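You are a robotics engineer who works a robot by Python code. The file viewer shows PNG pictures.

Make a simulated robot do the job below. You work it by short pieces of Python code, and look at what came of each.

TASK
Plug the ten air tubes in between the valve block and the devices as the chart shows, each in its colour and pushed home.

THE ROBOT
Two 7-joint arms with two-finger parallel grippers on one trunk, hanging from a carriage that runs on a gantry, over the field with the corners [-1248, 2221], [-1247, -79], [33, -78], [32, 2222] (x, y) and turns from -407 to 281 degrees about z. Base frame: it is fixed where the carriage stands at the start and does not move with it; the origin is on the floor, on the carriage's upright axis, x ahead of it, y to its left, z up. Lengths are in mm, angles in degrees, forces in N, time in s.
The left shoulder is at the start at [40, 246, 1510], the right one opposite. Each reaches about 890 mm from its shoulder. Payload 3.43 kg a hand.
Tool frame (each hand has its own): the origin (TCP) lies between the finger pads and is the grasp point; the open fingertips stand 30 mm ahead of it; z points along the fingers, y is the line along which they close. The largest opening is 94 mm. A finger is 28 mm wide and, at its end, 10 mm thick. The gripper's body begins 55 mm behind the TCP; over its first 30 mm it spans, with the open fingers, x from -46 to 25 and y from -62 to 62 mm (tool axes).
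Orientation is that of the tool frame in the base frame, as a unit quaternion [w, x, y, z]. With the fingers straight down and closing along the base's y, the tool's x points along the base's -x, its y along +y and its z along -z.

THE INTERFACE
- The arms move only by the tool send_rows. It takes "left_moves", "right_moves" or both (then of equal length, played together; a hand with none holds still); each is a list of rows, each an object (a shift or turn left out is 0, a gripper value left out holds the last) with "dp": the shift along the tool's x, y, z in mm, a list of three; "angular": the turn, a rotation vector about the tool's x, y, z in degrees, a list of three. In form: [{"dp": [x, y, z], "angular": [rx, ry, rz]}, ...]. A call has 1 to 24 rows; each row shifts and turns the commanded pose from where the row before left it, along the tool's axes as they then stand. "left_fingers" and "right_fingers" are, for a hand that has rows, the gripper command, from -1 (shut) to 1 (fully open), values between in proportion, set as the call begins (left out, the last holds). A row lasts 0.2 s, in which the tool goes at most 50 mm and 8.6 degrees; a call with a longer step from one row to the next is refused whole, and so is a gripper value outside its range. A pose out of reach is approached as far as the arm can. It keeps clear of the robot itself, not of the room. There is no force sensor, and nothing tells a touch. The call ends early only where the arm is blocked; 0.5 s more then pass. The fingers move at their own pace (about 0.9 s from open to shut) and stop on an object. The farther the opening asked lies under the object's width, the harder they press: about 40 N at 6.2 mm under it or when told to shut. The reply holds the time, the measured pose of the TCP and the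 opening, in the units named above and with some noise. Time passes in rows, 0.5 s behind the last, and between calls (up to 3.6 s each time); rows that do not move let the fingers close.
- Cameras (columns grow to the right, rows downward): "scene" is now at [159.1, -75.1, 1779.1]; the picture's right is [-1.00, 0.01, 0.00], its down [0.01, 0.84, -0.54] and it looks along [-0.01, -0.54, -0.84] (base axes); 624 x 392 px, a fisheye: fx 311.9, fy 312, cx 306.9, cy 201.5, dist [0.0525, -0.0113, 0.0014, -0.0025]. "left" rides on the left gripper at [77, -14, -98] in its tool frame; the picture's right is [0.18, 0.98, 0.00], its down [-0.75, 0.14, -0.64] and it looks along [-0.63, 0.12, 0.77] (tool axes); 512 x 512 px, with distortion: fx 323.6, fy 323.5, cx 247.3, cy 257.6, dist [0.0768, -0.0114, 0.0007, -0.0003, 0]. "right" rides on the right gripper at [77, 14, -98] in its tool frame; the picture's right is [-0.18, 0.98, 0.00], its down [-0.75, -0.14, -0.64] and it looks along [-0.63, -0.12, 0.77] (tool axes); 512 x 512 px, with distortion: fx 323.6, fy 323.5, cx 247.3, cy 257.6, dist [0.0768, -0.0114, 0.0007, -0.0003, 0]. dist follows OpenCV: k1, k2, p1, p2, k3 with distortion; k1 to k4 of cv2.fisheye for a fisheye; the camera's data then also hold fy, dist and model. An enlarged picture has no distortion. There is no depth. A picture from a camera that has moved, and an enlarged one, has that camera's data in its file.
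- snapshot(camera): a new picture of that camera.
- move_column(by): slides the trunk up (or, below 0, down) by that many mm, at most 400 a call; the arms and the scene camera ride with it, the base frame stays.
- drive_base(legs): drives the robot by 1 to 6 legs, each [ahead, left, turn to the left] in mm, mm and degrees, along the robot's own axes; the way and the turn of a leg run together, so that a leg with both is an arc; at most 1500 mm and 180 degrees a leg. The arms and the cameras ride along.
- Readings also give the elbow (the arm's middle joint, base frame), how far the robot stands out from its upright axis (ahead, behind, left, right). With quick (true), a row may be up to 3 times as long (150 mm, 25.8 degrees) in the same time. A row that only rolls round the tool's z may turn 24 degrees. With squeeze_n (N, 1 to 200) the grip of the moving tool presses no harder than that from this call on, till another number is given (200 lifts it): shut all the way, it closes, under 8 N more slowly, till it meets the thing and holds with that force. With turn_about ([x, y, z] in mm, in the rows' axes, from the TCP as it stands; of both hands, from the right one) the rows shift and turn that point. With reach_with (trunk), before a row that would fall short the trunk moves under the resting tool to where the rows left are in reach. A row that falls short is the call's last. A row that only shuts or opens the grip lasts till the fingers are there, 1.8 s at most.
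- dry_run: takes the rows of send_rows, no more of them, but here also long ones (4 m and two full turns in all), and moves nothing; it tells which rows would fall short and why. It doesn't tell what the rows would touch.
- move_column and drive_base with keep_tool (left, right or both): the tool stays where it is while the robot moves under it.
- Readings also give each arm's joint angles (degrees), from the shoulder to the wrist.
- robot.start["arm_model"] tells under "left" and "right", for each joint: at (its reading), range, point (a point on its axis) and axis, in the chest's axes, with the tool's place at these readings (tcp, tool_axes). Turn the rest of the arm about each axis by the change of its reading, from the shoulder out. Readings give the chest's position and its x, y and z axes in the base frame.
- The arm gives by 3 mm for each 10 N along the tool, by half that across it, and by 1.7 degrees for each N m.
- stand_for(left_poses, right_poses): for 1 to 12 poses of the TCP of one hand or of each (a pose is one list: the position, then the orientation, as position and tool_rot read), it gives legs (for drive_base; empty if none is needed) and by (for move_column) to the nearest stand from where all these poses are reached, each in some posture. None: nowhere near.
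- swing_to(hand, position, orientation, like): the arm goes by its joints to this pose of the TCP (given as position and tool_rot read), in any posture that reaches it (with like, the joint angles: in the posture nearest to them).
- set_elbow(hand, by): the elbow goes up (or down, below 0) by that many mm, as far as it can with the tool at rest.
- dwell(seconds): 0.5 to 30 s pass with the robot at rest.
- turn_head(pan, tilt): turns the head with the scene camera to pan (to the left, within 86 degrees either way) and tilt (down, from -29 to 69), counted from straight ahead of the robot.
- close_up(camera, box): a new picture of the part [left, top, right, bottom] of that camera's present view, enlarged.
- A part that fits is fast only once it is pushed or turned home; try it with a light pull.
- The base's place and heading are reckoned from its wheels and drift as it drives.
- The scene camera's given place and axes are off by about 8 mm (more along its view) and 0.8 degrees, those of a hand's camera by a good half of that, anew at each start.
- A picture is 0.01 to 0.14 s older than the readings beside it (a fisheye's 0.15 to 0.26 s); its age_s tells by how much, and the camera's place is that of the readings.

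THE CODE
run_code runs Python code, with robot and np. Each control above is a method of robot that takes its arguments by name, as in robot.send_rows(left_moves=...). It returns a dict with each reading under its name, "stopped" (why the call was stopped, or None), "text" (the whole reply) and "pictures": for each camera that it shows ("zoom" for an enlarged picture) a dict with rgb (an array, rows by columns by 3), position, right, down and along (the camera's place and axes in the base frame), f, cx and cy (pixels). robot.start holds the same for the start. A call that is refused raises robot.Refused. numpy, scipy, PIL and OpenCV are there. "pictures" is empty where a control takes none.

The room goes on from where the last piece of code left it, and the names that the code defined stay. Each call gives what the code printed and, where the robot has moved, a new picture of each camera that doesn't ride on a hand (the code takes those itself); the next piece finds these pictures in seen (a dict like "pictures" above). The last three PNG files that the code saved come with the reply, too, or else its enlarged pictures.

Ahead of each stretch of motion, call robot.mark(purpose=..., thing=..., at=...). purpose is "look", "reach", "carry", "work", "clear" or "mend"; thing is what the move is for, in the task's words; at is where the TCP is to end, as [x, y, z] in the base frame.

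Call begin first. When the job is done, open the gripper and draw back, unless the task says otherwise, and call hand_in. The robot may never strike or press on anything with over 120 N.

Request:
begin()

```text
The code runs in /workdir/runs/start0.
t: 0.0
left_position: [530.3, -17.8, 1157.4]
left_tool_rot: [0.001, 0.0, 1.0, 0.0]
left_width: 94.1
left_joint angles: [31.6, -12.1, -31.7, 78.2, 19.1, -112.2, 15.2]
left_elbow: [237.6, 158.8, 1244.7]
right_position: [328.8, -420.2, 1172.6]
right_tool_rot: [0.0, -0.001, 1.0, 0.001]
right_width: 94.0
right_joint angles: [-36.2, 107.2, 11.9, 124.6, -61.3, -2.4, 131.2]
right_elbow: [127.5, -567.1, 1577.4]
trunk travel left (down, up): [-663.0, 118.0]
robot x, y, heading: [2.4, -5.2, 0.1]
stands out: [578.0, 94.0, 314.0, 649.0]
chest position: [1.1, -0.6, 1510.8]
chest axes: [[1.0, 0.0, 0.0], [0.0, 1.0, 0.0], [0.0, 0.0, 1.0]]
head pan, tilt: [-90.7, 57.5]
at 0 s; pictures: scene
```

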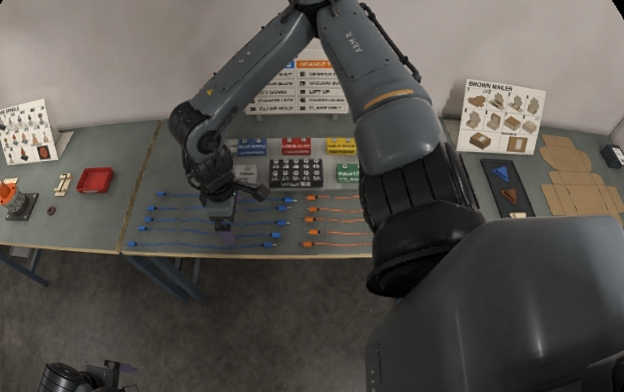

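```python
print(robot.start.keys())
for k,v in robot.start.items():
    if k not in('pictures','text'): print(k,v)
p=robot.start['pictures']['scene']
print({k:v for k,v in p.items() if k!='rgb'})
from PIL import Image
r=robot.close_up(camera='scene',box=[200,50,400,200])
Image.fromarray(r['pictures']['zoom']['rgb']).save('a.png')
print({k:v for k,v in r['pictures']['zoom'].items() if k!='rgb'}, r['pictures']['zoom']['rgb'].shape)
r=robot.close_up(camera='scene',box=[110,130,390,280])
Image.fromarray(r['pictures']['zoom']['rgb']).save('b.png')
r=robot.snapshot(camera='right')
Image.fromarray(r['pictures']['right']['rgb']).save('c.png')
```

```text
dict_keys(['stopped', 'text', 't', 'left_position', 'left_tool_rot', 'left_width', 'left_joint angles', 'left_elbow', 'right_position', 'right_tool_rot', 'right_width', 'right_joint angles', 'right_elbow', 'trunk travel left (down, up)', 'robot x, y, heading', 'stands out', 'chest position', 'chest axes', 'head pan, tilt', 'pictures', 'arm_model'])
stopped None
t 0.0
left_position [530.3, -17.8, 1157.4]
left_tool_rot [0.001, 0.0, 1.0, 0.0]
left_width 94.1
left_joint angles [31.6, -12.1, -31.7, 78.2, 19.1, -112.2, 15.2]
left_elbow [237.6, 158.8, 1244.7]
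right_position [328.8, -420.2, 1172.6]
right_tool_rot [0.0, -0.001, 1.0, 0.001]
right_width 94.0
right_joint angles [-36.2, 107.2, 11.9, 124.6, -61.3, -2.4, 131.2]
right_elbow [127.5, -567.1, 1577.4]
trunk travel left (down, up) [-663.0, 118.0]
robot x, y, heading [2.4, -5.2, 0.1]
stands out [578.0, 94.0, 314.0, 649.0]
chest position [1.1, -0.6, 1510.8]
chest axes [[1.0, 0.0, 0.0], [0.0, 1.0, 0.0], [0.0, 0.0, 1.0]]
head pan, tilt [-90.7, 57.5]
arm_model {'left': {'at': [31.58, -12.05, -31.69, 78.16, 19.14, -112.18, 15.19], 'range': [[-66.0, 170.0], [-23.0, 147.0], [-147.0, 147.0], [2.0, 144.0], [-84.0, 84.0], [-115.0, 115.0], [-172.0, 172.0]], 'point': [[40.0, 173.2, 0.0], [40.0, 246.2, 0.0], [92.1, 225.0, -84.7], [234.4, 159.4, -265.4], [460.4, 1.9, -193.4], [530.3, -17.1, -163.9], [530.3, -17.1, -218.9]], 'axis': [[0.0, -1.0, 0.0], [0.8519, 0.0, 0.5237], [-0.5122, 0.2088, 0.8331], [-0.5405, -0.8322, -0.1238], [-0.3644, 0.0989, 0.926], [-0.262, -0.9651, 0.0], [-0.0001, 0.0, 1.0]], 'slides': [False, False, False, False, False, False, False], 'tcp': [530.3, -17.1, -353.9], 'tool_axes': [[-1.0, -0.0001, -0.0001], [-0.0001, 1.0, 0.0], [0.0001, 0.0, -1.0]]}, 'right': {'at': [-36.18, 107.19, 11.86, 124.57, -61.26, -2.38, 131.19], 'range': [[-66.0, 170.0], [-23.0, 147.0], [-147.0, 147.0], [2.0, 144.0], [-84.0, 84.0], [-115.0, 115.0], [-172.0, 172.0]], 'point': [[40.0, -173.2, 0.0], [40.0, -246.2, 0.0], [57.7, -343.3, 24.3], [127.4, -567.9, 67.7], [331.1, -423.9, -69.6], [329.0, -421.5, -147.7], [329.0, -421.5, -202.7]], 'axis': [[0.0, -1.0, 0.0], [-0.8072, 0.0, 0.5903], [0.1745, -0.9553, 0.2385], [0.386, 0.2892, 0.876], [0.6576, -0.7522, -0.0414], [0.7529, 0.6582, -0.0002], [0.0, -0.0003, -1.0]], 'slides': [False, False, False, False, False, False, False], 'tcp': [329.0, -421.5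, -337.7], 'tool_axes': [[-1.0, 0.0005, 0.0], [0.0005, 1.0, -0.0003], [0.0, -0.0003, -1.0]]}}
{'position': array([ 159.1,  -75.1, 1779.1]), 'right': array([-0.9999,  0.0122,  0.    ]), 'down': array([ 0.0103,  0.8431, -0.5377]), 'along': array([-0.0065, -0.5376, -0.8432]), 'f': 311.9, 'cx': 306.9, 'cy': 201.5, 'fy': 312.0, 'dist': array([ 0.0525, -0.0113,  0.0014, -0.0025]), 'model': 'fisheye', 'age_s': 0.189}
{'position': array([ 159.1,  -75.1, 1779.1]), 'right': array([-0.9999,  0.0122,  0.    ]), 'down': array([ 0.0103,  0.8431, -0.5377]), 'along': array([-0.0065, -0.5376, -0.8432]), 'f': 877.9, 'cx': 334.8, 'cy': 551.3, 'age_s': 0.189} (624, 624, 3)
at 0 s; pictures: a.png, b.png, c.png
```

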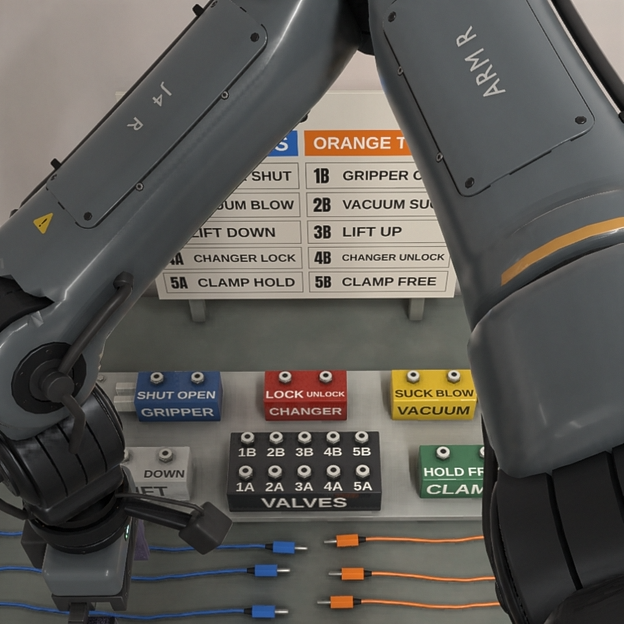

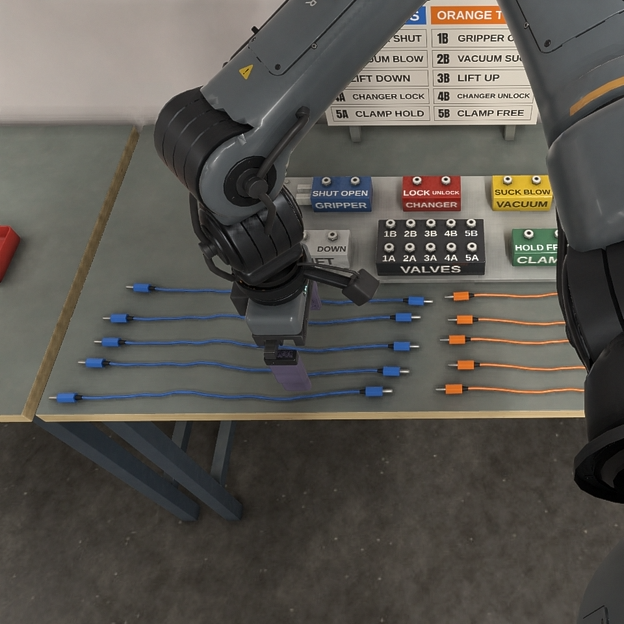

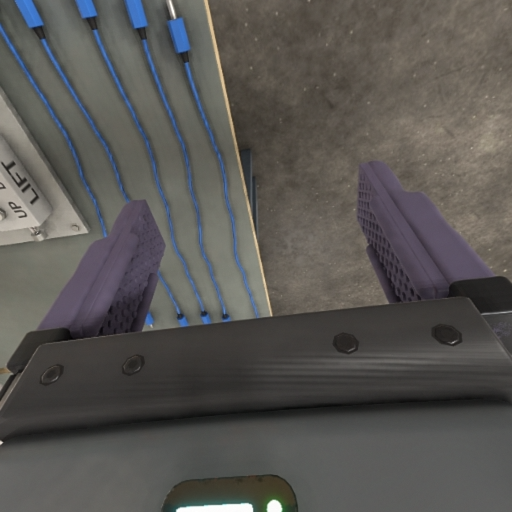

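```python
import cv2, pickle
from scipy.spatial.transform import Rotation as Rot
def sv(p,name): Image.fromarray(p['rgb']).save(name)
def zoom(cam,box,name=None):
    r=robot.close_up(camera=cam,box=list(box)); p=r['pictures']['zoom']
    if name: sv(p,name)
    return p
def snap(cam,name=None):
    r=robot.snapshot(camera=cam); p=r['pictures'][cam]
    if name: sv(p,name)
    return p
z1=zoom('scene',[260,130,335,205],'a.png')
z2=zoom('scene',[260,185,335,260],'b.png')
pr=snap('right'); print({k:v for k,v in pr.items() if k!='rgb'})
z3=zoom('right',[100,0,220,120],'c.png')
for z in (z1,z2,z3): print({k:v for k,v in z.items() if k!='rgb'}, z['rgb'].shape)
```

```text
{'position': array([ 253.5, -406.3, 1270.3]), 'right': array([ 1.841e-01,  9.829e-01, -1.000e-04]), 'down': array([ 0.7537, -0.1412,  0.6418]), 'along': array([ 0.6309, -0.1182, -0.7669]), 'f': 323.6, 'cx': 247.3, 'cy': 257.6, 'fy': 323.5, 'dist': array([ 0.0768, -0.0114,  0.0007, -0.0003,  0.    ]), 'model': 'radial', 'age_s': 0.101}
{'position': array([ 159.1,  -75.1, 1779.1]), 'right': array([-0.9999,  0.0122,  0.    ]), 'down': array([ 0.0103,  0.8431, -0.5377]), 'along': array([-0.0065, -0.5376, -0.8432]), 'f': 2327.8, 'cx': 384.1, 'cy': 571.3, 'age_s': 0.189} (624, 624, 3)
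{'position': array([ 159.1,  -75.1, 1779.1]), 'right': array([-0.9999,  0.0122,  0.    ]), 'down': array([ 0.0103,  0.8431, -0.5377]), 'along': array([-0.0065, -0.5376, -0.8432]), 'f': 2327.8, 'cx': 383.6, 'cy': 151.7, 'age_s': 0.189} (624, 624, 3)
{'position': array([ 253.5, -406.3, 1270.3]), 'right': array([ 1.841e-01,  9.829e-01, -1.000e-04]), 'down': array([ 0.7537, -0.1412,  0.6418]), 'along': array([ 0.6309, -0.1182, -0.7669]), 'f': 1412.6, 'cx': 626.3, 'cy': 1089.7, 'age_s': 0.101} (512, 512, 3)
at 0 s; pictures: a.png, b.png, c.png
```

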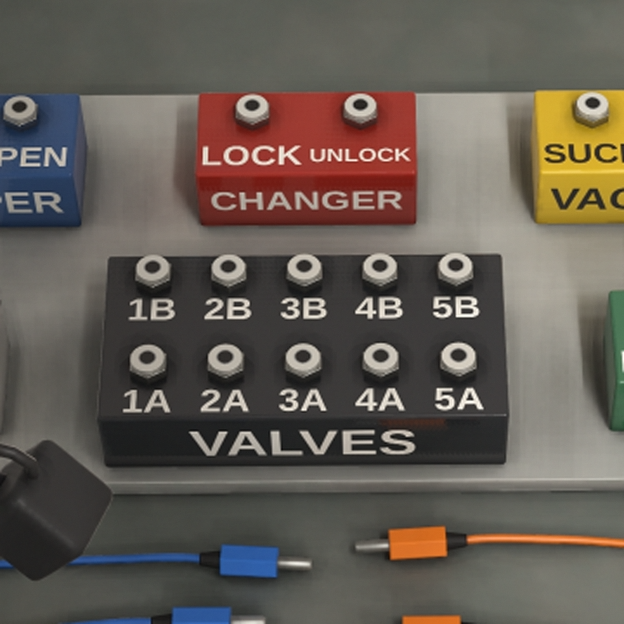

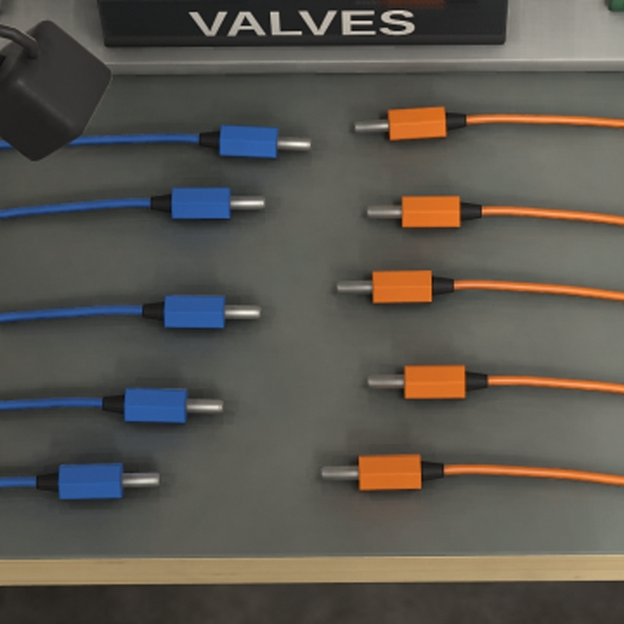

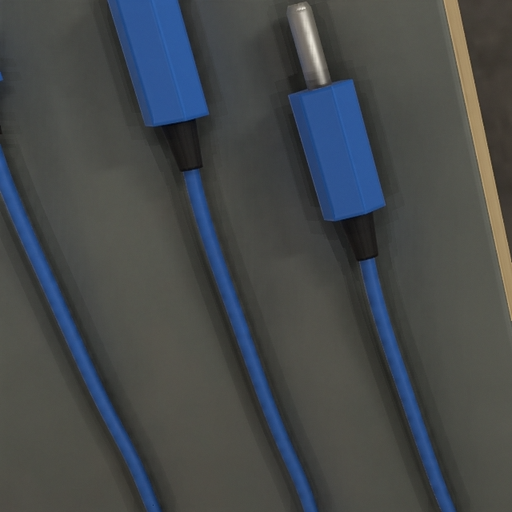

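```python
def ray(p,uv):
    u,v=uv
    fy=p.get('fy',p['f'])
    if 'dist' in p:
        K=np.array([[p['f'],0,p['cx']],[0,fy,p['cy']],[0,0,1.]])
        pts=np.array([[[u,v]]],float)
        if p['model']=='fisheye': x,y=cv2.fisheye.undistortPoints(pts,K,np.array(p['dist'],float))[0,0]
        else: x,y=cv2.undistortPoints(pts,K,np.array(p['dist'],float))[0,0]
    else:
        x=(u-p['cx'])/p['f']; y=(v-p['cy'])/fy
    d=np.array(p['along'])+x*np.array(p['right'])+y*np.array(p['down'])
    return np.array(p['position'],float), d/np.linalg.norm(d)
def onz(p,uv,z):
    o,d=ray(p,uv); return o+d*(z-o[2])/d[2]
def tri(obs):
    A=np.zeros((3,3));b=np.zeros(3); rs=[ray(p,uv) for p,uv in obs]
    for o,d in rs:
        M=np.eye(3)-np.outer(d,d);A+=M;b+=M@o
    X=np.linalg.solve(A,b)
    return X,[float(np.linalg.norm(np.cross(X-o,d))) for o,d in rs]
def proj(p,X):
    X=np.atleast_2d(X)-np.array(p['position'])
    c=np.stack([X@np.array(p['right']),X@np.array(p['down']),X@np.array(p['along'])],1)
    fy=p.get('fy',p['f'])
    if 'dist' in p:
        K=np.array([[p['f'],0,p['cx']],[0,fy,p['cy']],[0,0,1.]])
        if p['model']=='fisheye': uv=cv2.fisheye.projectPoints(c[None].astype(float),np.zeros(3),np.zeros(3),K,np.array(p['dist'],float))[0][0]
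        else: uv=cv2.projectPoints(c.astype(float),np.zeros(3),np.zeros(3),K,np.array(p['dist'],float))[0][:,0]
        return uv
    return np.stack([p['cx']+p['f']*c[:,0]/c[:,2],p['cy']+fy*c[:,1]/c[:,2]],1)
np.set_printoptions(precision=2,suppress=True,linewidth=160)
for a,b in [((160,480),(300,4)),((122,481),(322,86)),((59,482),(354,214)),((36,482),(368,260)),((125,405),(177,122)),((103,405),(190,170))]:
    print(tri([(z2,a),(z3,b)]))
```

```text
(array([ 251.63, -479.2 ,  890.88]), [4.876748489387441, 4.876748489387473])
(array([ 266.52, -478.  ,  894.23]), [4.25417939831543, 4.254179398315479])
(array([ 291.24, -477.14,  897.55]), [3.2928586413719274, 3.292858641371899])
(array([ 300.14, -475.89,  901.03]), [3.237329266173867, 3.2373292661738713])
(array([ 266.64, -510.99,  897.32]), [4.408317287823516, 4.408317287823587])
(array([ 275.6 , -510.89,  898.48]), [4.18631260422053, 4.186312604220517])
at 0 s; pictures: none, as the robot has not moved
```

```python
S0=robot.start['pictures']['scene']
zt=895
for n,uv in dict(b1=(248,142),b2=(200,203),b3=(195,312),b4=(155,405),b5=(91,481),o1=(417,122),o2=(430,211),o3=(402,286),o4=(435,381),o5=(390,471),edge=(300,557)).items():
    print(n,onz(z2,uv,zt))
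for n,uv in dict(vl=(107,465),vr=(505,463),plate=(300,490)).items(): print(n,onz(z1,uv,zt))
for n,uv in dict(B1=(153,266),B5=(456,264),A1=(148,357),A5=(458,355),lock=(252,104),unlock=(360,103),open=(20,107),suck=(592,102)).items(): print(n,onz(z1,uv,935))
for n,uv in dict(farblue=(132,244),fb1=(162,194),chartL=(247,115),chartR=(345,115),wall=(200,120)).items(): print(n,onz(S0,uv,zt))
zl=zoom('scene',[215,120,300,205],'a.png')
zr=zoom('scene',[310,120,395,205],'b.png')
zc=zoom('scene',[255,45,345,135],'c.png')
```

```text
b1 [ 213.46 -644.72  895.  ]
b2 [ 234.16 -612.75  895.  ]
b3 [ 234.65 -557.74  895.  ]
b4 [ 250.1  -513.43  895.  ]
b5 [ 275.13 -478.9   895.  ]
o1 [ 136.92 -654.59  895.  ]
o2 [ 132.1  -607.36  895.  ]
o3 [ 145.13 -569.49  895.  ]
o4 [ 131.91 -523.26  895.  ]
o5 [ 151.54 -481.9   895.  ]
edge [ 188.55 -444.33  895.  ]
vl [ 280.12 -698.83  895.  ]
vr [  95.44 -697.71  895.  ]
plate [ 190.48 -683.67  895.  ]
B1 [ 258.97 -784.51  935.  ]
B5 [ 116.75 -783.99  935.  ]
A1 [ 259.03 -730.7   935.  ]
A5 [ 117.39 -730.12  935.  ]
lock [ 214.41 -887.38  935.  ]
unlock [ 161.14 -887.4   935.  ]
open [ 328.67 -886.77  935.  ]
suck [  46.66 -886.68  935.  ]
farblue [ 747.63 -475.09  895.  ]
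fb1 [ 679.64 -677.6   895.  ]
chartL [  401.53 -1077.72   895.  ]
chartR [  -13.62 -1069.23   895.  ]
wall [  607.58 -1060.53   895.  ]
at 0 s; pictures: a.png, b.png, c.png
```

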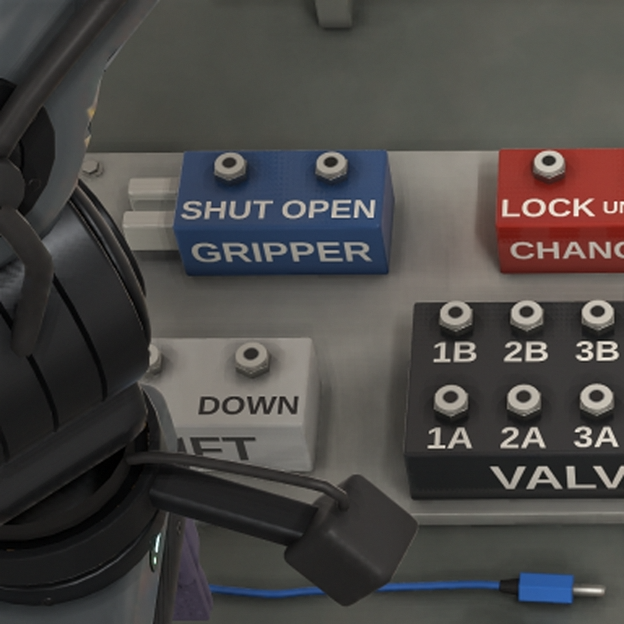

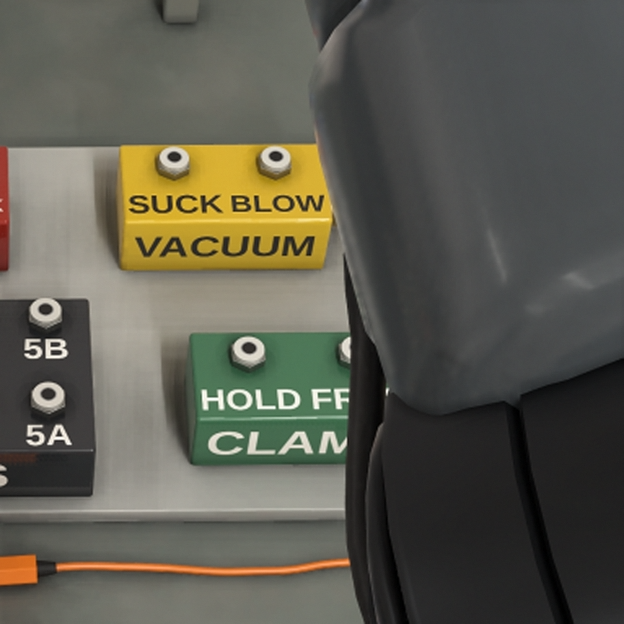

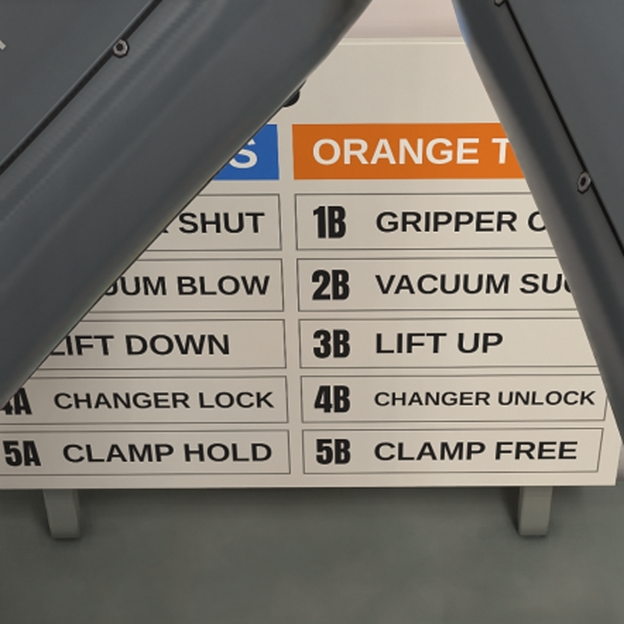

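```python
import time, os
print(os.cpu_count())
zf=zoom('right',[20,170,200,350],'a.png')
zf2=zoom('scene',[195,180,260,245],'b.png')
zf3=zoom('scene',[80,330,150,392],'c.png')
print(robot.start['text'])
print([m for m in dir(robot) if not m.startswith('_')])
```

```text
2
t: 0.0
left_position: [530.3, -17.8, 1157.4]
left_tool_rot: [0.001, 0.0, 1.0, 0.0]
left_width: 94.1
left_joint angles: [31.6, -12.1, -31.7, 78.2, 19.1, -112.2, 15.2]
left_elbow: [237.6, 158.8, 1244.7]
right_position: [328.8, -420.2, 1172.6]
right_tool_rot: [0.0, -0.001, 1.0, 0.001]
right_width: 94.0
right_joint angles: [-36.2, 107.2, 11.9, 124.6, -61.3, -2.4, 131.2]
right_elbow: [127.5, -567.1, 1577.4]
trunk travel left (down, up): [-663.0, 118.0]
robot x, y, heading: [2.4, -5.2, 0.1]
stands out: [578.0, 94.0, 314.0, 649.0]
chest position: [1.1, -0.6, 1510.8]
chest axes: [[1.0, 0.0, 0.0], [0.0, 1.0, 0.0], [0.0, 0.0, 1.0]]
head pan, tilt: [-90.7, 57.5]
['Refused', 'start']
at 0 s; pictures: a.png, b.png, c.png
```

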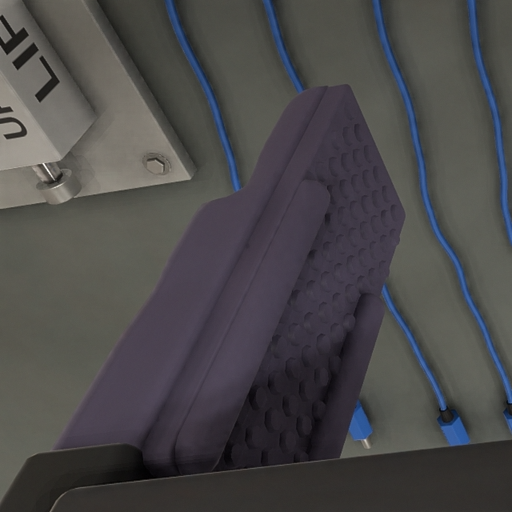

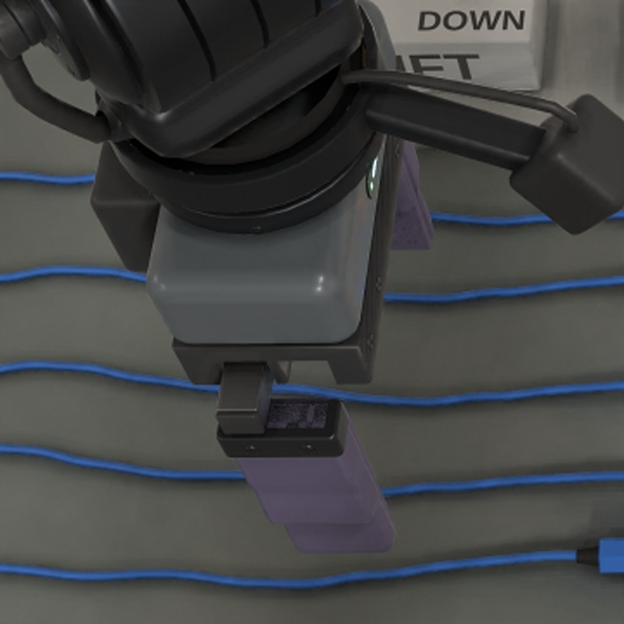

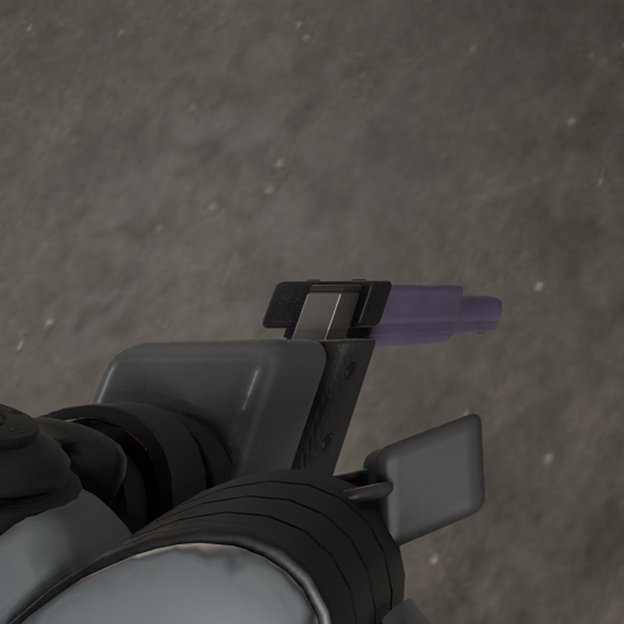

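```python
from scipy.optimize import least_squares
AM=robot.start['arm_model']
def rotm(ax,a):
    x,y,z=ax; c=np.cos(a); s=np.sin(a); C=1-c
    return np.array([[c+x*x*C,x*y*C-z*s,x*z*C+y*s],[y*x*C+z*s,c+y*y*C,y*z*C-x*s],[z*x*C-y*s,z*y*C+x*s,c+z*z*C]])
MD={}
for h in AM:
    m=AM[h]; ax=np.array(m['axis']); ax/=np.linalg.norm(ax,axis=1)[:,None]
    U,_,Vt=np.linalg.svd(np.array(m['tool_axes']).T)
    MD[h]=dict(q0=np.array(m['at']),rng=np.array(m['range']),pt=np.array(m['point']),ax=ax,tcp=np.array(m['tcp']),R=U@Vt)
def fk(h,q,full=False):
    m=MD[h]; R=np.eye(3); t=np.zeros(3); P=[];A=[]
    for i in range(7):
        P.append(R@m['pt'][i]+t); A.append(R@m['ax'][i])
        Ri=rotm(m['ax'][i],np.radians(q[i]-m['q0'][i])); ti=m['pt'][i]-Ri@m['pt'][i]
        t=R@ti+t; R=R@Ri
    p=R@m['tcp']+t; Rt=R@m['R']
    if full: return p,Rt,np.array(P),np.array(A)
    return p,Rt
def rv(R): return cv2.Rodrigues(R)[0].ravel()
def ik(h,p,R,q,iters=60,margin=2,center=0.0):
    m=MD[h]; lo=m['rng'][:,0]+margin; hi=m['rng'][:,1]-margin; q=np.clip(np.array(q,float),lo,hi)
    for it in range(iters):
        pp,RR,P,A=fk(h,q,True)
        e=np.r_[p-pp,200*rv(R@RR.T)]
        if np.linalg.norm(e)<0.3 and (center==0 or it>iters*0.6): break
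        J=np.vstack([np.cross(A,pp-P).T,200*A.T])
        w=np.ones(7)
        for _ in range(2):
            Jw=J*w
            dq=Jw.T@np.linalg.solve(Jw@Jw.T+100*np.eye(6),e)
            if center and it<iters*0.6:
                u=(q-(lo+hi)/2)/((hi-lo)/2); g=-center*u**5*w
                dq=dq+g-Jw.T@np.linalg.solve(Jw@Jw.T+1*np.eye(6),Jw@g)
            bad=((q<=lo+1e-6)&(dq<0))|((q>=hi-1e-6)&(dq>0))
            if not bad.any(): break
            w=w*(~bad)
        dq=np.degrees(dq); s=max(1,np.abs(dq).max()/15)
        q=np.clip(q+dq/s,lo,hi)
    pp,RR=fk(h,q); return q,np.linalg.norm(np.r_[p-pp,200*rv(R@RR.T)])
def Rz(a): return rotm([0,0,1],np.radians(a))
def tochest(stand,p,R):
    x,y,hd,z=stand; C=Rz(hd); return C.T@(np.array(p)-[x,y,z]),C.T@R
rng_=np.random.default_rng(0)
def reach(h,stand,p,R,n=8):
    pc,Rc=tochest(stand,p,R); m=MD[h]; out=[]
    for k in range(n):
        q0=m['rng'][:,0]+(m['rng'][:,1]-m['rng'][:,0])*rng_.uniform(.15,.85,7)
        q,e=ik(h,pc,Rc,q0,center=0.15)
        if e<1: out.append((np.minimum(q-m['rng'][:,0],m['rng'][:,1]-q).min(),q))
    out.sort(key=lambda a:-a[0]); return out
TH=38.
def Rpick(yaw,th=None):
    # yaw: direction in which the plug's tip points
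    th=np.radians(TH if th is None else th); t=np.array([np.cos(np.radians(yaw)),np.sin(np.radians(yaw)),0]); u=np.array([0,0,1.])
    z=np.cos(th)*t-np.sin(th)*u; x=np.sin(th)*t+np.cos(th)*u
    return np.stack([x,np.cross(z,x),z],1)
def Rins(lean,th=None):
    # lean: direction from the plug toward the wrist
    th=np.radians(TH if th is None else th); l=np.array([np.cos(np.radians(lean)),np.sin(np.radians(lean)),0]); d=np.array([0,0,-1.])
    z=np.cos(th)*d-np.sin(th)*l; x=np.sin(th)*d+np.cos(th)*l
    return np.stack([x,np.cross(z,x),z],1)
G=np.array([-8,0,25.])
SOCK0={'1B':(259,-784),'5B':(117,-784),'1A':(259,-730),'5A':(117,-730),'LOCK':(214,-887),'UNLOCK':(161,-887),'SHUT':(382,-887),'OPEN':(329,-887),'SUCK':(47,-887),'BLOW':(-7,-887),'UP':(410,-755),'FREE':(-35,-755)}
t0=time.time()
for stand in [(30,-75,-90,1300)]:
  print(stand)
  for h in ('left','right'):
    for n,(xy,yaw) in dict(bi1=((213,-645),180),bi5=((275,-479),180),bo1=((680,-677),0),bo5=((748,-475),0),oi1=((137,-654),0),oi5=((151,-482),0),oo1=((-330,-654),180),oo5=((-320,-482),180)).items():
        R=Rpick(yaw); o=reach(h,stand,np.array([*xy,895])-R@G,R,6)
        print(h,n,(round(o[0][0]),o[0][1].round()) if o else None)
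    for n,xy in SOCK0.items():
        s=[]
        for lean in (0,45,90,135,180):
            R=Rins(lean); o=reach(h,stand,np.array([*xy,947])-R@G,R,4); s.append(round(o[0][0]) if o else None)
        print(h,n,s)
print(time.time()-t0)
```

```text
(30, -75, -90, 1300)
left bi1 (30, array([  75.,   43., -103.,   69.,  -35.,   43., -142.]))
left bi5 (25, array([  67.,   72., -100.,  103.,  -35.,   32., -147.]))
left bo1 (36, array([ 49.,  40., -44.,  45., -23., -79., -62.]))
left bo5 (32, array([  -3.,   48.,   -4.,   86.,   39.,  -83., -123.]))
left oi1 None
left oi5 None
left oo1 None
left oo5 (10, array([  58.,  -13.,  -89.,   61.,  -33.,   -5., -126.]))
left 1B [None, 39, 37, 26, None]
left 5B [14, 33, 37, 12, None]
left 1A [28, 27, 25, 19, 13]
left 5A [19, 13, 31, 17, None]
left LOCK [None, 16, 33, None, None]
left UNLOCK [None, 16, 31, None, None]
left SHUT [None, None, 39, 18, None]
left OPEN [None, None, 39, 16, None]
left SUCK [None, None, 10, None, None]
left BLOW [None, None, None, None, None]
left UP [None, 32, 32, 31, 23]
left FREE [17, 33, 17, None, None]
right bi1 None
right bi5 None
right bo1 None
right bo5 None
right oi1 (35, array([  71.,   12.,  -95.,   59.,  -34.,   24., -129.]))
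right oi5 (45, array([  56.,   26.,  -86.,   99.,  -35.,   -5., -127.]))
right oo1 None
right oo5 None
right 1B [None, None, None, None, None]
right 5B [None, None, 14, 26, None]
right 1A [None, None, None, 7, None]
right 5A [None, None, 20, 22, 19]
right LOCK [None, None, None, None, None]
right UNLOCK [None, None, None, None, None]
right SHUT [None, None, None, None, None]
right OPEN [None, None, None, None, None]
right SUCK [None, None, None, None, None]
right BLOW [None, None, 13, None, None]
right UP [None, None, None, None, None]
right FREE [None, 21, 15, 41, 28]
13.876672506332397
at 0 s; pictures: none, as the robot has not moved
```

```python
def fkb(h,Q):
    m=MD[h]; n=len(Q); R=np.tile(np.eye(3),(n,1,1)); t=np.zeros((n,3)); P=np.zeros((n,7,3));A=np.zeros((n,7,3))
    for i in range(7):
        a=m['ax'][i]; pt=m['pt'][i]
        P[:,i]=R@pt+t; A[:,i]=R@a
        K=np.array([[0,-a[2],a[1]],[a[2],0,-a[0]],[-a[1],a[0],0]]); an=np.radians(Q[:,i]-m['q0'][i])
        Ri=np.eye(3)+np.sin(an)[:,None,None]*K+(1-np.cos(an))[:,None,None]*(K@K)
        ti=pt-Ri@pt; t=np.einsum('nij,nj->ni',R,ti)+t; R=R@Ri
    return R@m['tcp']+t,R@m['R'],P,A
def ikb(h,Pt,Rt,Q,iters=60,margin=2,center=0.2):
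    m=MD[h]; lo=m['rng'][:,0]+margin; hi=m['rng'][:,1]-margin; Q=np.clip(Q,lo,hi); I6=np.eye(6)
    for it in range(iters+1):
        pp,RR,P,A=fkb(h,Q)
        e=np.concatenate([Pt-pp,200*Rot.from_matrix(Rt@RR.transpose(0,2,1)).as_rotvec()],1)
        if it==iters: break
        J=np.concatenate([np.cross(A,pp[:,None]-P),200*A],2).transpose(0,2,1)
        w=np.ones_like(Q)
        for _ in range(2):
            Jw=J*w[:,None]; H=Jw@Jw.transpose(0,2,1)+60*I6
            g=np.zeros_like(Q)
            if center and it<iters*0.7:
                u=(Q-(lo+hi)/2)/((hi-lo)/2); g=-center*u**5*w
            dq=g+np.einsum('nji,nj->ni',Jw,np.linalg.solve(H,(e-np.einsum('nij,nj->ni',Jw,g))[...,None])[...,0])
            bad=((Q<=lo+1e-6)&(dq<0))|((Q>=hi-1e-6)&(dq>0)); w=w*(~bad)
        dq=np.degrees(dq); s=np.maximum(1,np.abs(dq).max(1)/18)
        Q=np.clip(Q+dq/s[:,None],lo,hi)
    return Q,np.linalg.norm(e,axis=1),P
def reachb(h,items,n=8):
    # items: (stand,p,R)
    m=MD[h]; PR=[tochest(*it) for it in items]
    Pt=np.repeat(np.array([a for a,b in PR]),n,0); Rt=np.repeat(np.array([b for a,b in PR]),n,0)
    Q=m['rng'][:,0]+(m['rng'][:,1]-m['rng'][:,0])*rng_.uniform(.1,.9,(len(Pt),7))
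    Q,e,P=ikb(h,Pt,Rt,Q)
    mg=np.minimum(Q-m['rng'][:,0],m['rng'][:,1]-Q).min(1); mg[e>1]=-1
    mg=mg.reshape(-1,n); k=mg.argmax(1)
    return mg.max(1),Q.reshape(-1,n,7)[np.arange(len(k)),k]
TH=42.
PK=dict(bi1=((213,-645),180),bi5=((275,-479),180),bo1=((680,-677),0),bo5=((748,-475),0),bod=((540,-600),15),oi1=((137,-654),0),oi5=((151,-482),0),oo1=((-330,-654),180),oo5=((-320,-482),180),ood=((-150,-620),160))
t0=time.time()
for zc in (1250,1350):
  for hd in (-70,-80,-90,-100,-115):
    stand=(30,-75,hd,zc); print(stand)
    for h in ('left','right'):
        items=[(stand,np.array([*xy,895])-Rpick(yaw)@G,Rpick(yaw)) for xy,yaw in PK.values()]
        leans=(60,90,120)
        items+=[(stand,np.array([*xy,957])-Rins(l)@G,Rins(l)) for xy in SOCK0.values() for l in leans]
        mg,Q=reachb(h,items)
        print('  ',h[0],' '.join(f'{n}:{m:.0f}' for n,m in zip(PK,mg) if m>0),'|',' '.join(f"{n}:"+'/'.join('-' if a<0 else f'{a:.0f}' for a in m) for n,m in zip(SOCK0,mg[len(PK):].reshape(-1,3)) if m.max()>0))
print(time.time()-t0)
```

```text
(30, -75, -70, 1250)
   l bi1:28 bi5:31 bo5:28 bod:9 | 1B:29/32/16 5B:21/14/- 1A:29/33/25 5A:28/22/9 UP:31/35/25 FREE:4/-/-
   r oi1:52 oi5:25 | 1B:-/22/32 5B:15/30/34 1A:9/23/30 5A:7/23/29 LOCK:-/20/32 UNLOCK:-/31/37 SUCK:29/44/38 BLOW:32/39/40 UP:-/-/5 FREE:11/28/36
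(30, -75, -80, 1250)
   l bi1:35 bi5:29 bo1:34 bo5:25 bod:2 | 1B:30/35/32 5B:30/27/16 1A:30/28/28 5A:33/29/19 LOCK:13/21/- UNLOCK:9/14/- SHUT:-/27/18 OPEN:-/28/18 UP:41/35/39 FREE:18/7/-
   r oi1:48 oi5:32 | 1B:-/6/16 5B:14/29/33 1A:-/8/25 5A:13/29/24 UNLOCK:-/8/20 SUCK:14/33/42 BLOW:26/37/40 FREE:15/32/38
(30, -75, -90, 1250)
   l bi1:35 bi5:29 bo1:34 bo5:25 bod:2 oo5:9 ood:18 | 1B:38/34/29 5B:40/34/27 1A:39/29/22 5A:33/-/17 LOCK:38/39/29 UNLOCK:33/28/21 SHUT:31/25/37 OPEN:27/44/41 SUCK:25/19/- BLOW:13/7/- UP:42/30/35 FREE:34/22/10
   r oi1:36 oi5:40 | 5B:-/18/28 1A:-/-/9 5A:8/21/32 SUCK:-/13/17 BLOW:-/17/28 FREE:20/33/38
(30, -75, -100, 1250)
   l bi1:31 bi5:27 bo1:27 bo5:29 bod:7 oi5:3 oo1:2 oo5:22 ood:36 | 1B:41/33/24 5B:37/37/19 1A:29/27/18 5A:26/30/12 LOCK:33/45/36 UNLOCK:31/41/39 SHUT:30/40/44 OPEN:38/44/31 SUCK:37/38/22 BLOW:39/29/- UP:46/42/32 FREE:32/32/16
   r oi1:19 oi5:37 oo1:2 oo5:2 | 5B:-/3/12 5A:-/9/11 FREE:15/28/30
(30, -75, -115, 1250)
   l bi1:36 bi5:20 bo1:39 bo5:41 bod:23 oo1:34 oo5:41 ood:37 | 1B:39/34/20 5B:31/30/13 1A:29/23/16 5A:27/25/6 LOCK:40/41/29 UNLOCK:39/42/27 SHUT:48/37/27 OPEN:39/40/37 SUCK:35/42/26 BLOW:37/25/27 UP:37/34/29 FREE:27/24/7
   r oi5:19 oo1:14 oo5:2 | FREE:-/9/15
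(30, -75, -70, 1350)
   l bi1:16 bi5:26 bo5:40 bod:26 | 1B:22/27/15 5B:14/12/- 1A:39/38/24 5A:27/22/8 UP:30/45/36
   r oi1:46 oi5:36 oo1:4 | 1B:-/20/29 5B:27/36/50 1A:2/24/38 5A:18/36/48 LOCK:-/-/23 UNLOCK:-/26/38 SUCK:30/45/47 BLOW:40/47/53 FREE:22/45/45
(30, -75, -80, 1350)
   l bi1:30 bi5:21 bo5:41 bod:21 | 1B:35/45/33 5B:30/24/13 1A:51/48/39 5A:37/35/22 UP:41/50/46 FREE:18/8/-
   r oi1:45 oi5:43 oo1:6 ood:2 | 1B:-/-/16 5B:14/31/42 1A:-/9/23 5A:20/35/42 SUCK:-/29/36 BLOW:16/36/43 FREE:28/27/50
(30, -75, -90, 1350)
   l bi1:31 bi5:23 bo1:29 bo5:36 bod:10 oo5:5 ood:8 | 1B:37/46/43 5B:47/44/29 1A:19/46/37 5A:50/45/29 LOCK:22/37/20 UNLOCK:23/31/- SHUT:-/37/31 OPEN:20/38/32 SUCK:10/-/- UP:52/45/39 FREE:34/23/6
   r oi1:30 oi5:45 oo1:9 | 5B:-/12/26 1A:-/-/7 5A:5/22/33 BLOW:-/14/14 FREE:28/28/48
(30, -75, -100, 1350)
   l bi1:34 bi5:23 bo1:41 bo5:38 bod:11 oi1:2 oo5:19 ood:29 | 1B:25/50/40 5B:50/50/32 1A:39/43/33 5A:48/47/24 LOCK:46/51/31 UNLOCK:50/49/36 SHUT:36/51/50 OPEN:39/52/49 SUCK:40/34/- BLOW:32/25/- UP:57/40/48 FREE:48/36/22
   r oi1:9 oi5:34 oo1:23 | 5B:-/-/7 5A:-/9/18 FREE:15/29/36
(30, -75, -115, 1350)
   l bi1:33 bi5:32 bo1:42 bo5:40 bod:23 oi5:3 oo1:26 oo5:38 ood:39 | 1B:48/42/36 5B:40/46/25 1A:36/32/30 5A:36/34/18 LOCK:45/56/43 UNLOCK:53/51/41 SHUT:54/54/51 OPEN:56/56/46 SUCK:45/53/37 BLOW:46/32/24 UP:52/42/42 FREE:49/40/18
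   r oi5:15 oo5:3 | FREE:-/7/11
4.251669645309448
at 0 s; pictures: none, as the robot has not moved
```

```python
LAST={}
def keep(r):
    for k,v in r.items():
        if k not in('pictures','text'): LAST[k]=v
    return r
def brief(r):
    print({k:r[k] for k in r if k not in('pictures','text','arm_model')})
robot.mark(purpose='reach',thing='air tubes on the bench',at=[-269,-518,1172])
d=Rz(-72).T@np.array([30-1.1,-75+0.6,0])
r=keep(robot.drive_base(legs=[[0,0,-72],[float(d[0]),float(d[1]),0]])); print(r['text'])
r=keep(robot.turn_head(pan=-8,tilt=58)); print(r['text'])
pl=snap('left','a.png'); pr=snap('right','b.png')
```

```text
t: 4.3
left_position: [182.0, -582.5, 1156.2]
left_tool_rot: [0.0, 0.584, 0.811, 0.0]
left_width: 94.1
left_joint angles: [31.6, -12.1, -31.7, 78.2, 19.1, -112.2, 15.2]
left_elbow: [255.3, -245.3, 1248.0]
right_position: [-265.4, -519.5, 1173.3]
right_tool_rot: [0.0, 0.584, 0.811, 0.0]
right_width: 94.0
right_joint angles: [-36.2, 107.2, 11.9, 124.6, -61.3, -2.4, 131.2]
right_elbow: [-467.1, -374.6, 1578.1]
trunk travel left (down, up): [-663.0, 118.0]
robot x, y, heading: [30.4, -74.4, -71.7]
stands out: [578.0, 94.0, 314.0, 649.0]
chest position: [29.6, -74.6, 1510.9]
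chest axes: [[0.318, -0.9481, 0.0002], [0.9481, 0.318, 0.0001], [-0.0001, 0.0002, 1.0]]
head pan, tilt: [-90.7, 57.5]
t: 6.3
left_position: [182.1, -582.8, 1156.1]
left_tool_rot: [0.0, 0.584, 0.812, 0.0]
left_width: 94.1
left_joint angles: [31.6, -12.1, -31.7, 78.2, 19.1, -112.2, 15.2]
left_elbow: [255.3, -245.3, 1248.0]
right_position: [-265.4, -519.7, 1173.2]
right_tool_rot: [0.0, 0.584, 0.811, 0.0]
right_width: 94.0
right_joint angles: [-36.2, 107.2, 11.9, 124.6, -61.3, -2.4, 131.2]
right_elbow: [-467.1, -374.6, 1578.1]
trunk travel left (down, up): [-663.0, 118.0]
robot x, y, heading: [30.5, -74.8, -71.7]
stands out: [578.0, 94.0, 314.0, 649.0]
chest position: [29.6, -74.9, 1510.9]
chest axes: [[0.318, -0.9481, 0.0], [0.9481, 0.318, 0.0], [0.0, 0.0, 1.0]]
head pan, tilt: [-7.9, 57.9]
at 6 s; pictures: scene, a.png, b.png
```

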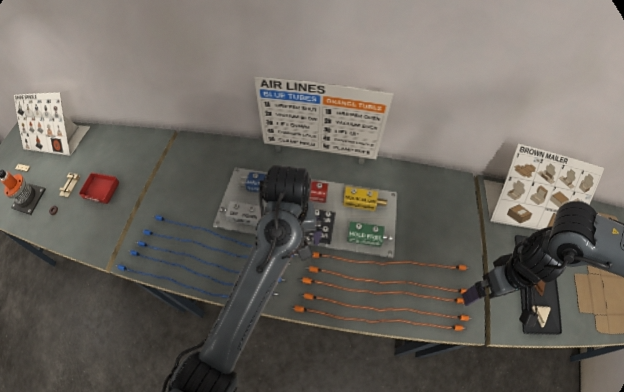

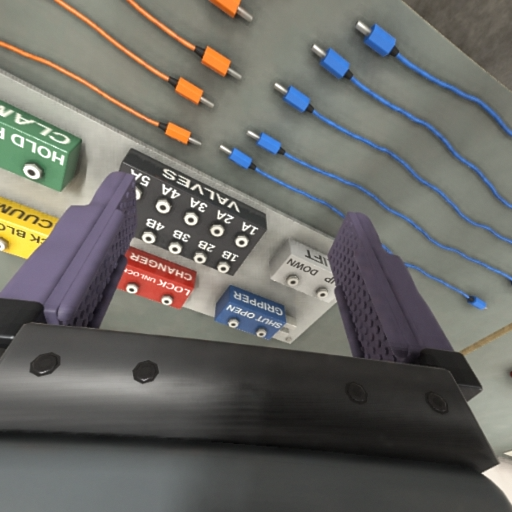

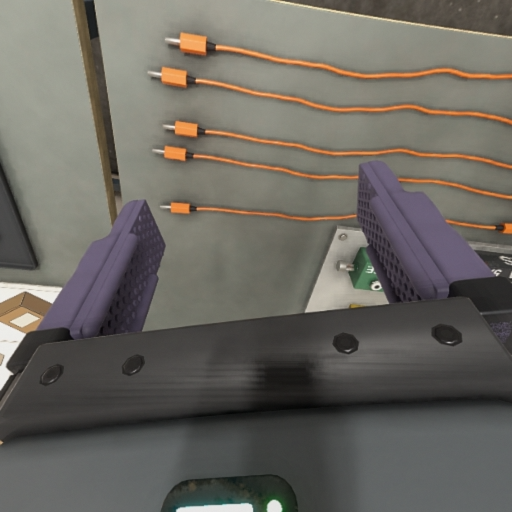

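```python
VIEWS={}
def savev(n,p):
    p=dict(p); p['state']=dict(LAST); VIEWS[n]=p; return p
savev('S0_z1',z1);savev('S0_z2',z2);savev('S0_zl',zl);savev('S0_zr',zr);savev('R0_z3',z3)
S1=seen['scene']
zc=zoom('scene',[250,55,400,205],'a.png')
L1a=savev('L1a',zoom('left',[115,145,285,315],'b.png'))
L1b=savev('L1b',zoom('left',[205,215,345,355],'c.png'))
print({k:v for k,v in L1a.items() if k not in('rgb','state')})
print({k:v for k,v in S1.items() if k not in('rgb','state')})
```

```text
{'position': array([ 143.5, -515.1, 1254.9]), 'right': array([0.87, 0.49, 0.  ]), 'down': array([ 0.37, -0.67,  0.64]), 'along': array([ 0.31, -0.56, -0.77]), 'f': 981.5, 'cx': 396.9, 'cy': 338.4, 'age_s': 0.125}
{'position': array([  94.4, -299.4, 1778.5]), 'right': array([-0.98, -0.18,  0.  ]), 'down': array([-0.16,  0.83, -0.53]), 'along': array([ 0.1 , -0.52, -0.85]), 'f': 311.9, 'cx': 306.9, 'cy': 201.5, 'fy': 312.0, 'dist': array([ 0.05, -0.01,  0.  , -0.  ]), 'model': 'fisheye', 'age_s': 0.207}
at 6 s; pictures: a.png, b.png, c.png
```

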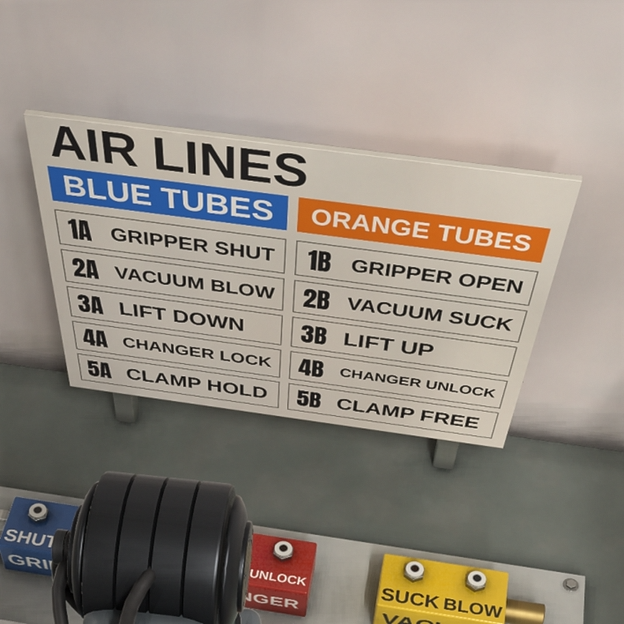

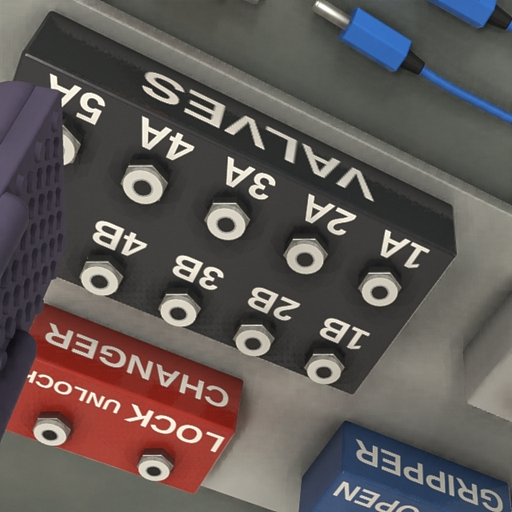

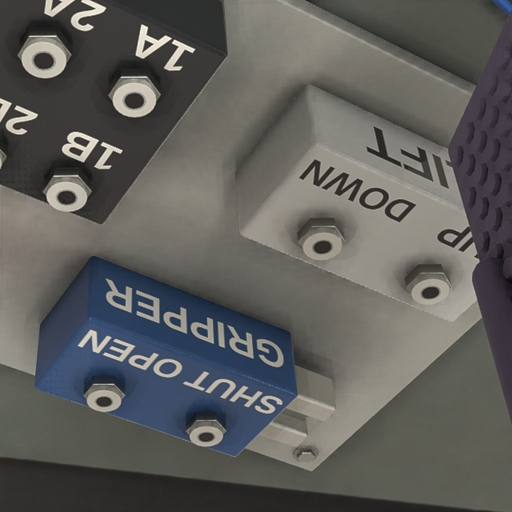

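```python
from scipy import ndimage as ndi
def hole(p,uv,r=14,dbg=False):
    # centroid of the dark bore within the bright ring near uv
    g=p['rgb'].astype(float).mean(2); H,W=g.shape; u,v=int(round(uv[0])),int(round(uv[1])); R=int(2.2*r)
    x0,y0=max(0,u-R),max(0,v-R); s=g[y0:min(H,v+R+1),x0:min(W,u+R+1)]
    if s.size<50: return None
    s=ndi.gaussian_filter(s,0.7)
    hi=np.percentile(s,96); best=None
    for fr in (0.6,0.7,0.5):
        lab,n=ndi.label(s<hi*fr)
        for i in range(1,n+1):
            m=lab==i
            if m[0].any() or m[-1].any() or m[:,0].any() or m[:,-1].any() or m.sum()<0.06*r*r or m.sum()>1.6*r*r: continue
            ring=ndi.binary_dilation(m,iterations=max(2,int(r*0.3)))&~ndi.binary_dilation(m,iterations=max(1,int(r*0.13)))
            if np.percentile(s[ring],12)<0.68*hi: continue
            top=np.median(s[ring]); lo=np.percentile(s[m],30)
            w=np.clip((top-s)/(top-lo)*1.4-0.2,0,1)*ndi.binary_dilation(m,iterations=2)
            cy,cx=ndi.center_of_mass(w); c=np.array([cx+x0,cy+y0]); d=np.linalg.norm(c-uv)
            ys,xs=np.nonzero(m); ev=np.linalg.eigvalsh(np.cov(xs,ys))
            if ev[0]<0.08*ev[1] or m.sum()<0.9*4*np.pi*np.sqrt(ev[0]*ev[1]): continue
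            if best is None or d<best[0]: best=(d,c,2*np.sqrt(ev))
        if best is not None: break
    return None if best is None else (best[1],best[2])
OBS=[]  # (view name, point name, uv)
def addh(vn,d,r):
    for n,uv in d.items():
        o=hole(VIEWS[vn],np.array(uv,float),r)
        if o is None: print('miss',vn,n); continue
        OBS.append((vn,n,o[0])); print(vn,n,o[0],o[1])
addh('S0_z1',{'1B':(153,266),'2B':(229,266),'3B':(304,265),'4B':(380,265),'5B':(456,264),'1A':(148,357),'2A':(226,357),'3A':(303,356),'4A':(381,355),'5A':(458,355),'LOCK':(252,104),'UNLOCK':(360,103),'OPEN':(20,107),'SUCK':(592,102)},15)
addh('S0_zl',{'SHUT':(230,162),'OPEN':(331,161),'DOWN':(252,354),'LOCK':(549,160)},13)
addh('S0_zr',{'SUCK':(173,157),'BLOW':(274,157),'HOLD':(248,350),'5A':(48,395),'5B':(45,310)},13)
addh('L1a',{'4A':(143,187),'3A':(226,224),'2A':(304,259),'1A':(379,292),'4B':(100,280),'3B':(178,312),'2B':(253,342),'1B':(325,371),'UNLOCK':(50,433),'LOCK':(153,468)},17)
addh('L1b',{'2A':(44,61),'1A':(134,100),'1B':(66,196),'DOWN':(322,246),'UP':(429,292),'OPEN':(104,402),'SHUT':(206,437)},18)
names=sorted(set(o[1] for o in OBS))
for n in names:
    ob=[(VIEWS[v],uv) for v,m,uv in OBS if m==n]
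    if len(set(v[0] for v,m,uv in OBS if m==n))>1: print(n,*tri(ob))
```

```text
S0_z1 1B [152.04 266.6 ] [6.01 7.71]
S0_z1 2B [227.85 266.04] [6.06 7.62]
S0_z1 3B [303.67 265.54] [6.02 7.77]
S0_z1 4B [379.42 265.19] [5.96 7.7 ]
S0_z1 5B [455.16 264.64] [6.03 7.64]
S0_z1 1A [146.75 356.97] [6.42 7.89]
S0_z1 2A [224.65 356.41] [6.32 7.92]
S0_z1 3A [302.46 355.87] [6.4  7.95]
S0_z1 4A [380.28 355.3 ] [6.36 7.81]
S0_z1 5A [458.08 354.76] [6.5  7.83]
S0_z1 LOCK [251.66 104.81] [5.45 7.3 ]
S0_z1 UNLOCK [359.9  104.18] [5.5  7.41]
S0_z1 OPEN [ 19.03 106.3 ] [5.44 7.5 ]
S0_z1 SUCK [592.22 102.53] [5.53 7.34]
S0_zl SHUT [228.79 162.23] [4.96 6.93]
S0_zl OPEN [330.31 161.54] [5.08 7.  ]
S0_zl DOWN [250.56 353.44] [5.82 7.21]
S0_zl LOCK [548.38 160.13] [5.06 6.97]
S0_zr SUCK [173.9  156.45] [5.06 6.79]
S0_zr BLOW [275.5  155.84] [5.01 7.04]
S0_zr HOLD [248.62 347.61] [5.84 7.18]
S0_zr 5A [ 47.82 393.54] [6.02 7.46]
S0_zr 5B [ 45.12 308.83] [5.61 7.32]
L1a 4A [142.01 187.5 ] [7.66 9.51]
L1a 3A [225.58 224.38] [7.32 9.09]
L1a 2A [304.5  259.23] [7.05 8.68]
L1a 1A [379.21 292.21] [6.7 8.4]
L1a 4B [ 98.89 281.3 ] [6.55 8.79]
L1a 3B [177.68 313.28] [6.36 8.46]
L1a 2B [252.43 343.42] [6.1  8.08]
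L1a 1B [323.48 372.09] [5.73 7.88]
L1a UNLOCK [ 49.28 434.77] [4.92 7.63]
L1a LOCK [153.29 470.88] [4.63 7.28]
L1b 2A [43.29 60.44] [ 8.45 10.52]
L1b 1A [133.88 100.42] [ 8.13 10.11]
L1b 1B [ 66.25 197.25] [7.08 9.52]
L1b DOWN [322.1  246.77] [6.49 9.12]
L1b UP [429.99 292.26] [5.99 8.98]
L1b OPEN [103.55 401.3 ] [5.03 7.97]
L1b SHUT [205.79 436.62] [4.56 7.68]
1A [ 260.98 -740.35  921.89] [0.4636832695107499, 0.2527184600464596, 0.21334906872694923]
1B [ 260.94 -794.21  921.02] [1.296859741950988, 0.6631393156589809, 0.6343121405355194]
2A [ 224.64 -737.38  926.  ] [0.1883846064951461, 0.11574975849814473, 0.07608852863920354]
2B [ 224.5  -790.77  925.56] [0.93593033970601, 0.9359303397060791]
3A [ 188.69 -732.77  932.33] [0.19765112051432732, 0.1976511205142889]
3B [ 188.19 -782.25  935.67] [0.8598896925235201, 0.8598896925235304]
4A [ 153.68 -729.16  937.22] [0.8525812880943121, 0.8525812880944299]
4B [ 152.95 -747.36  977.19] [0.7133138072190442, 0.713313807218889]
DOWN [ 363.58 -773.01  916.  ] [0.9075320920056333, 0.9075320920056231]
LOCK [ 216.99 -909.67  909.94] [1.225270960973197, 1.2219612944276297, 2.4469690355034217]
OPEN [ 334.   -907.33  912.48] [1.2187840762788331, 1.2256809454137434, 2.4443766982646427]
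SHUT [ 388.96 -907.62  911.44] [1.8522650429305305, 1.852265042930893]
UNLOCK [ 162.81 -920.01  899.28] [1.6742361967045276, 1.6742361967044965]
at 6 s; pictures: none, as the robot has not moved
```

```python
Ra=savev('R1a',zoom('right',[135,20,235,120],'a.png'))
Rb=savev('R1b',zoom('right',[130,120,230,220]))
Rc=savev('R1c',zoom('right',[315,215,400,300]))
Sa=savev('S1a',zoom('scene',[420,255,500,335],'b.png'))
Sb=savev('S1b',zoom('scene',[270,245,345,320],'c.png'))
Sc=savev('S1c',zoom('scene',[310,175,400,265]))
Sd=savev('S1d',zoom('scene',[210,160,285,235]))
Se=savev('S1e',zoom('scene',[105,205,180,280]))
La=savev('L1c',zoom('left',[150,45,260,155]))
Lb=savev('L1d',zoom('left',[210,75,320,185]))
Lc=savev('L1e',zoom('left',[300,10,410,120]))
Ld=savev('L1f',zoom('left',[0,130,85,215]))
def mont(ps,name,cols=3,s=512):
    ims=[cv2.resize(p['rgb'] if isinstance(p,dict) else p,(s,s),interpolation=cv2.INTER_AREA) for p in ps]
    while len(ims)%cols: ims.append(np.zeros_like(ims[0]))
    Image.fromarray(np.vstack([np.hstack(ims[i:i+cols]) for i in range(0,len(ims),cols)])).save(name)
mont([Ra,Rb,Rc,Sa,Sb,Sc],'a.png'); mont([Sd,Se,La,Lb,Lc,Ld],'b.png')
```

```text
at 6 s; pictures: c.png, a.png, b.png
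```

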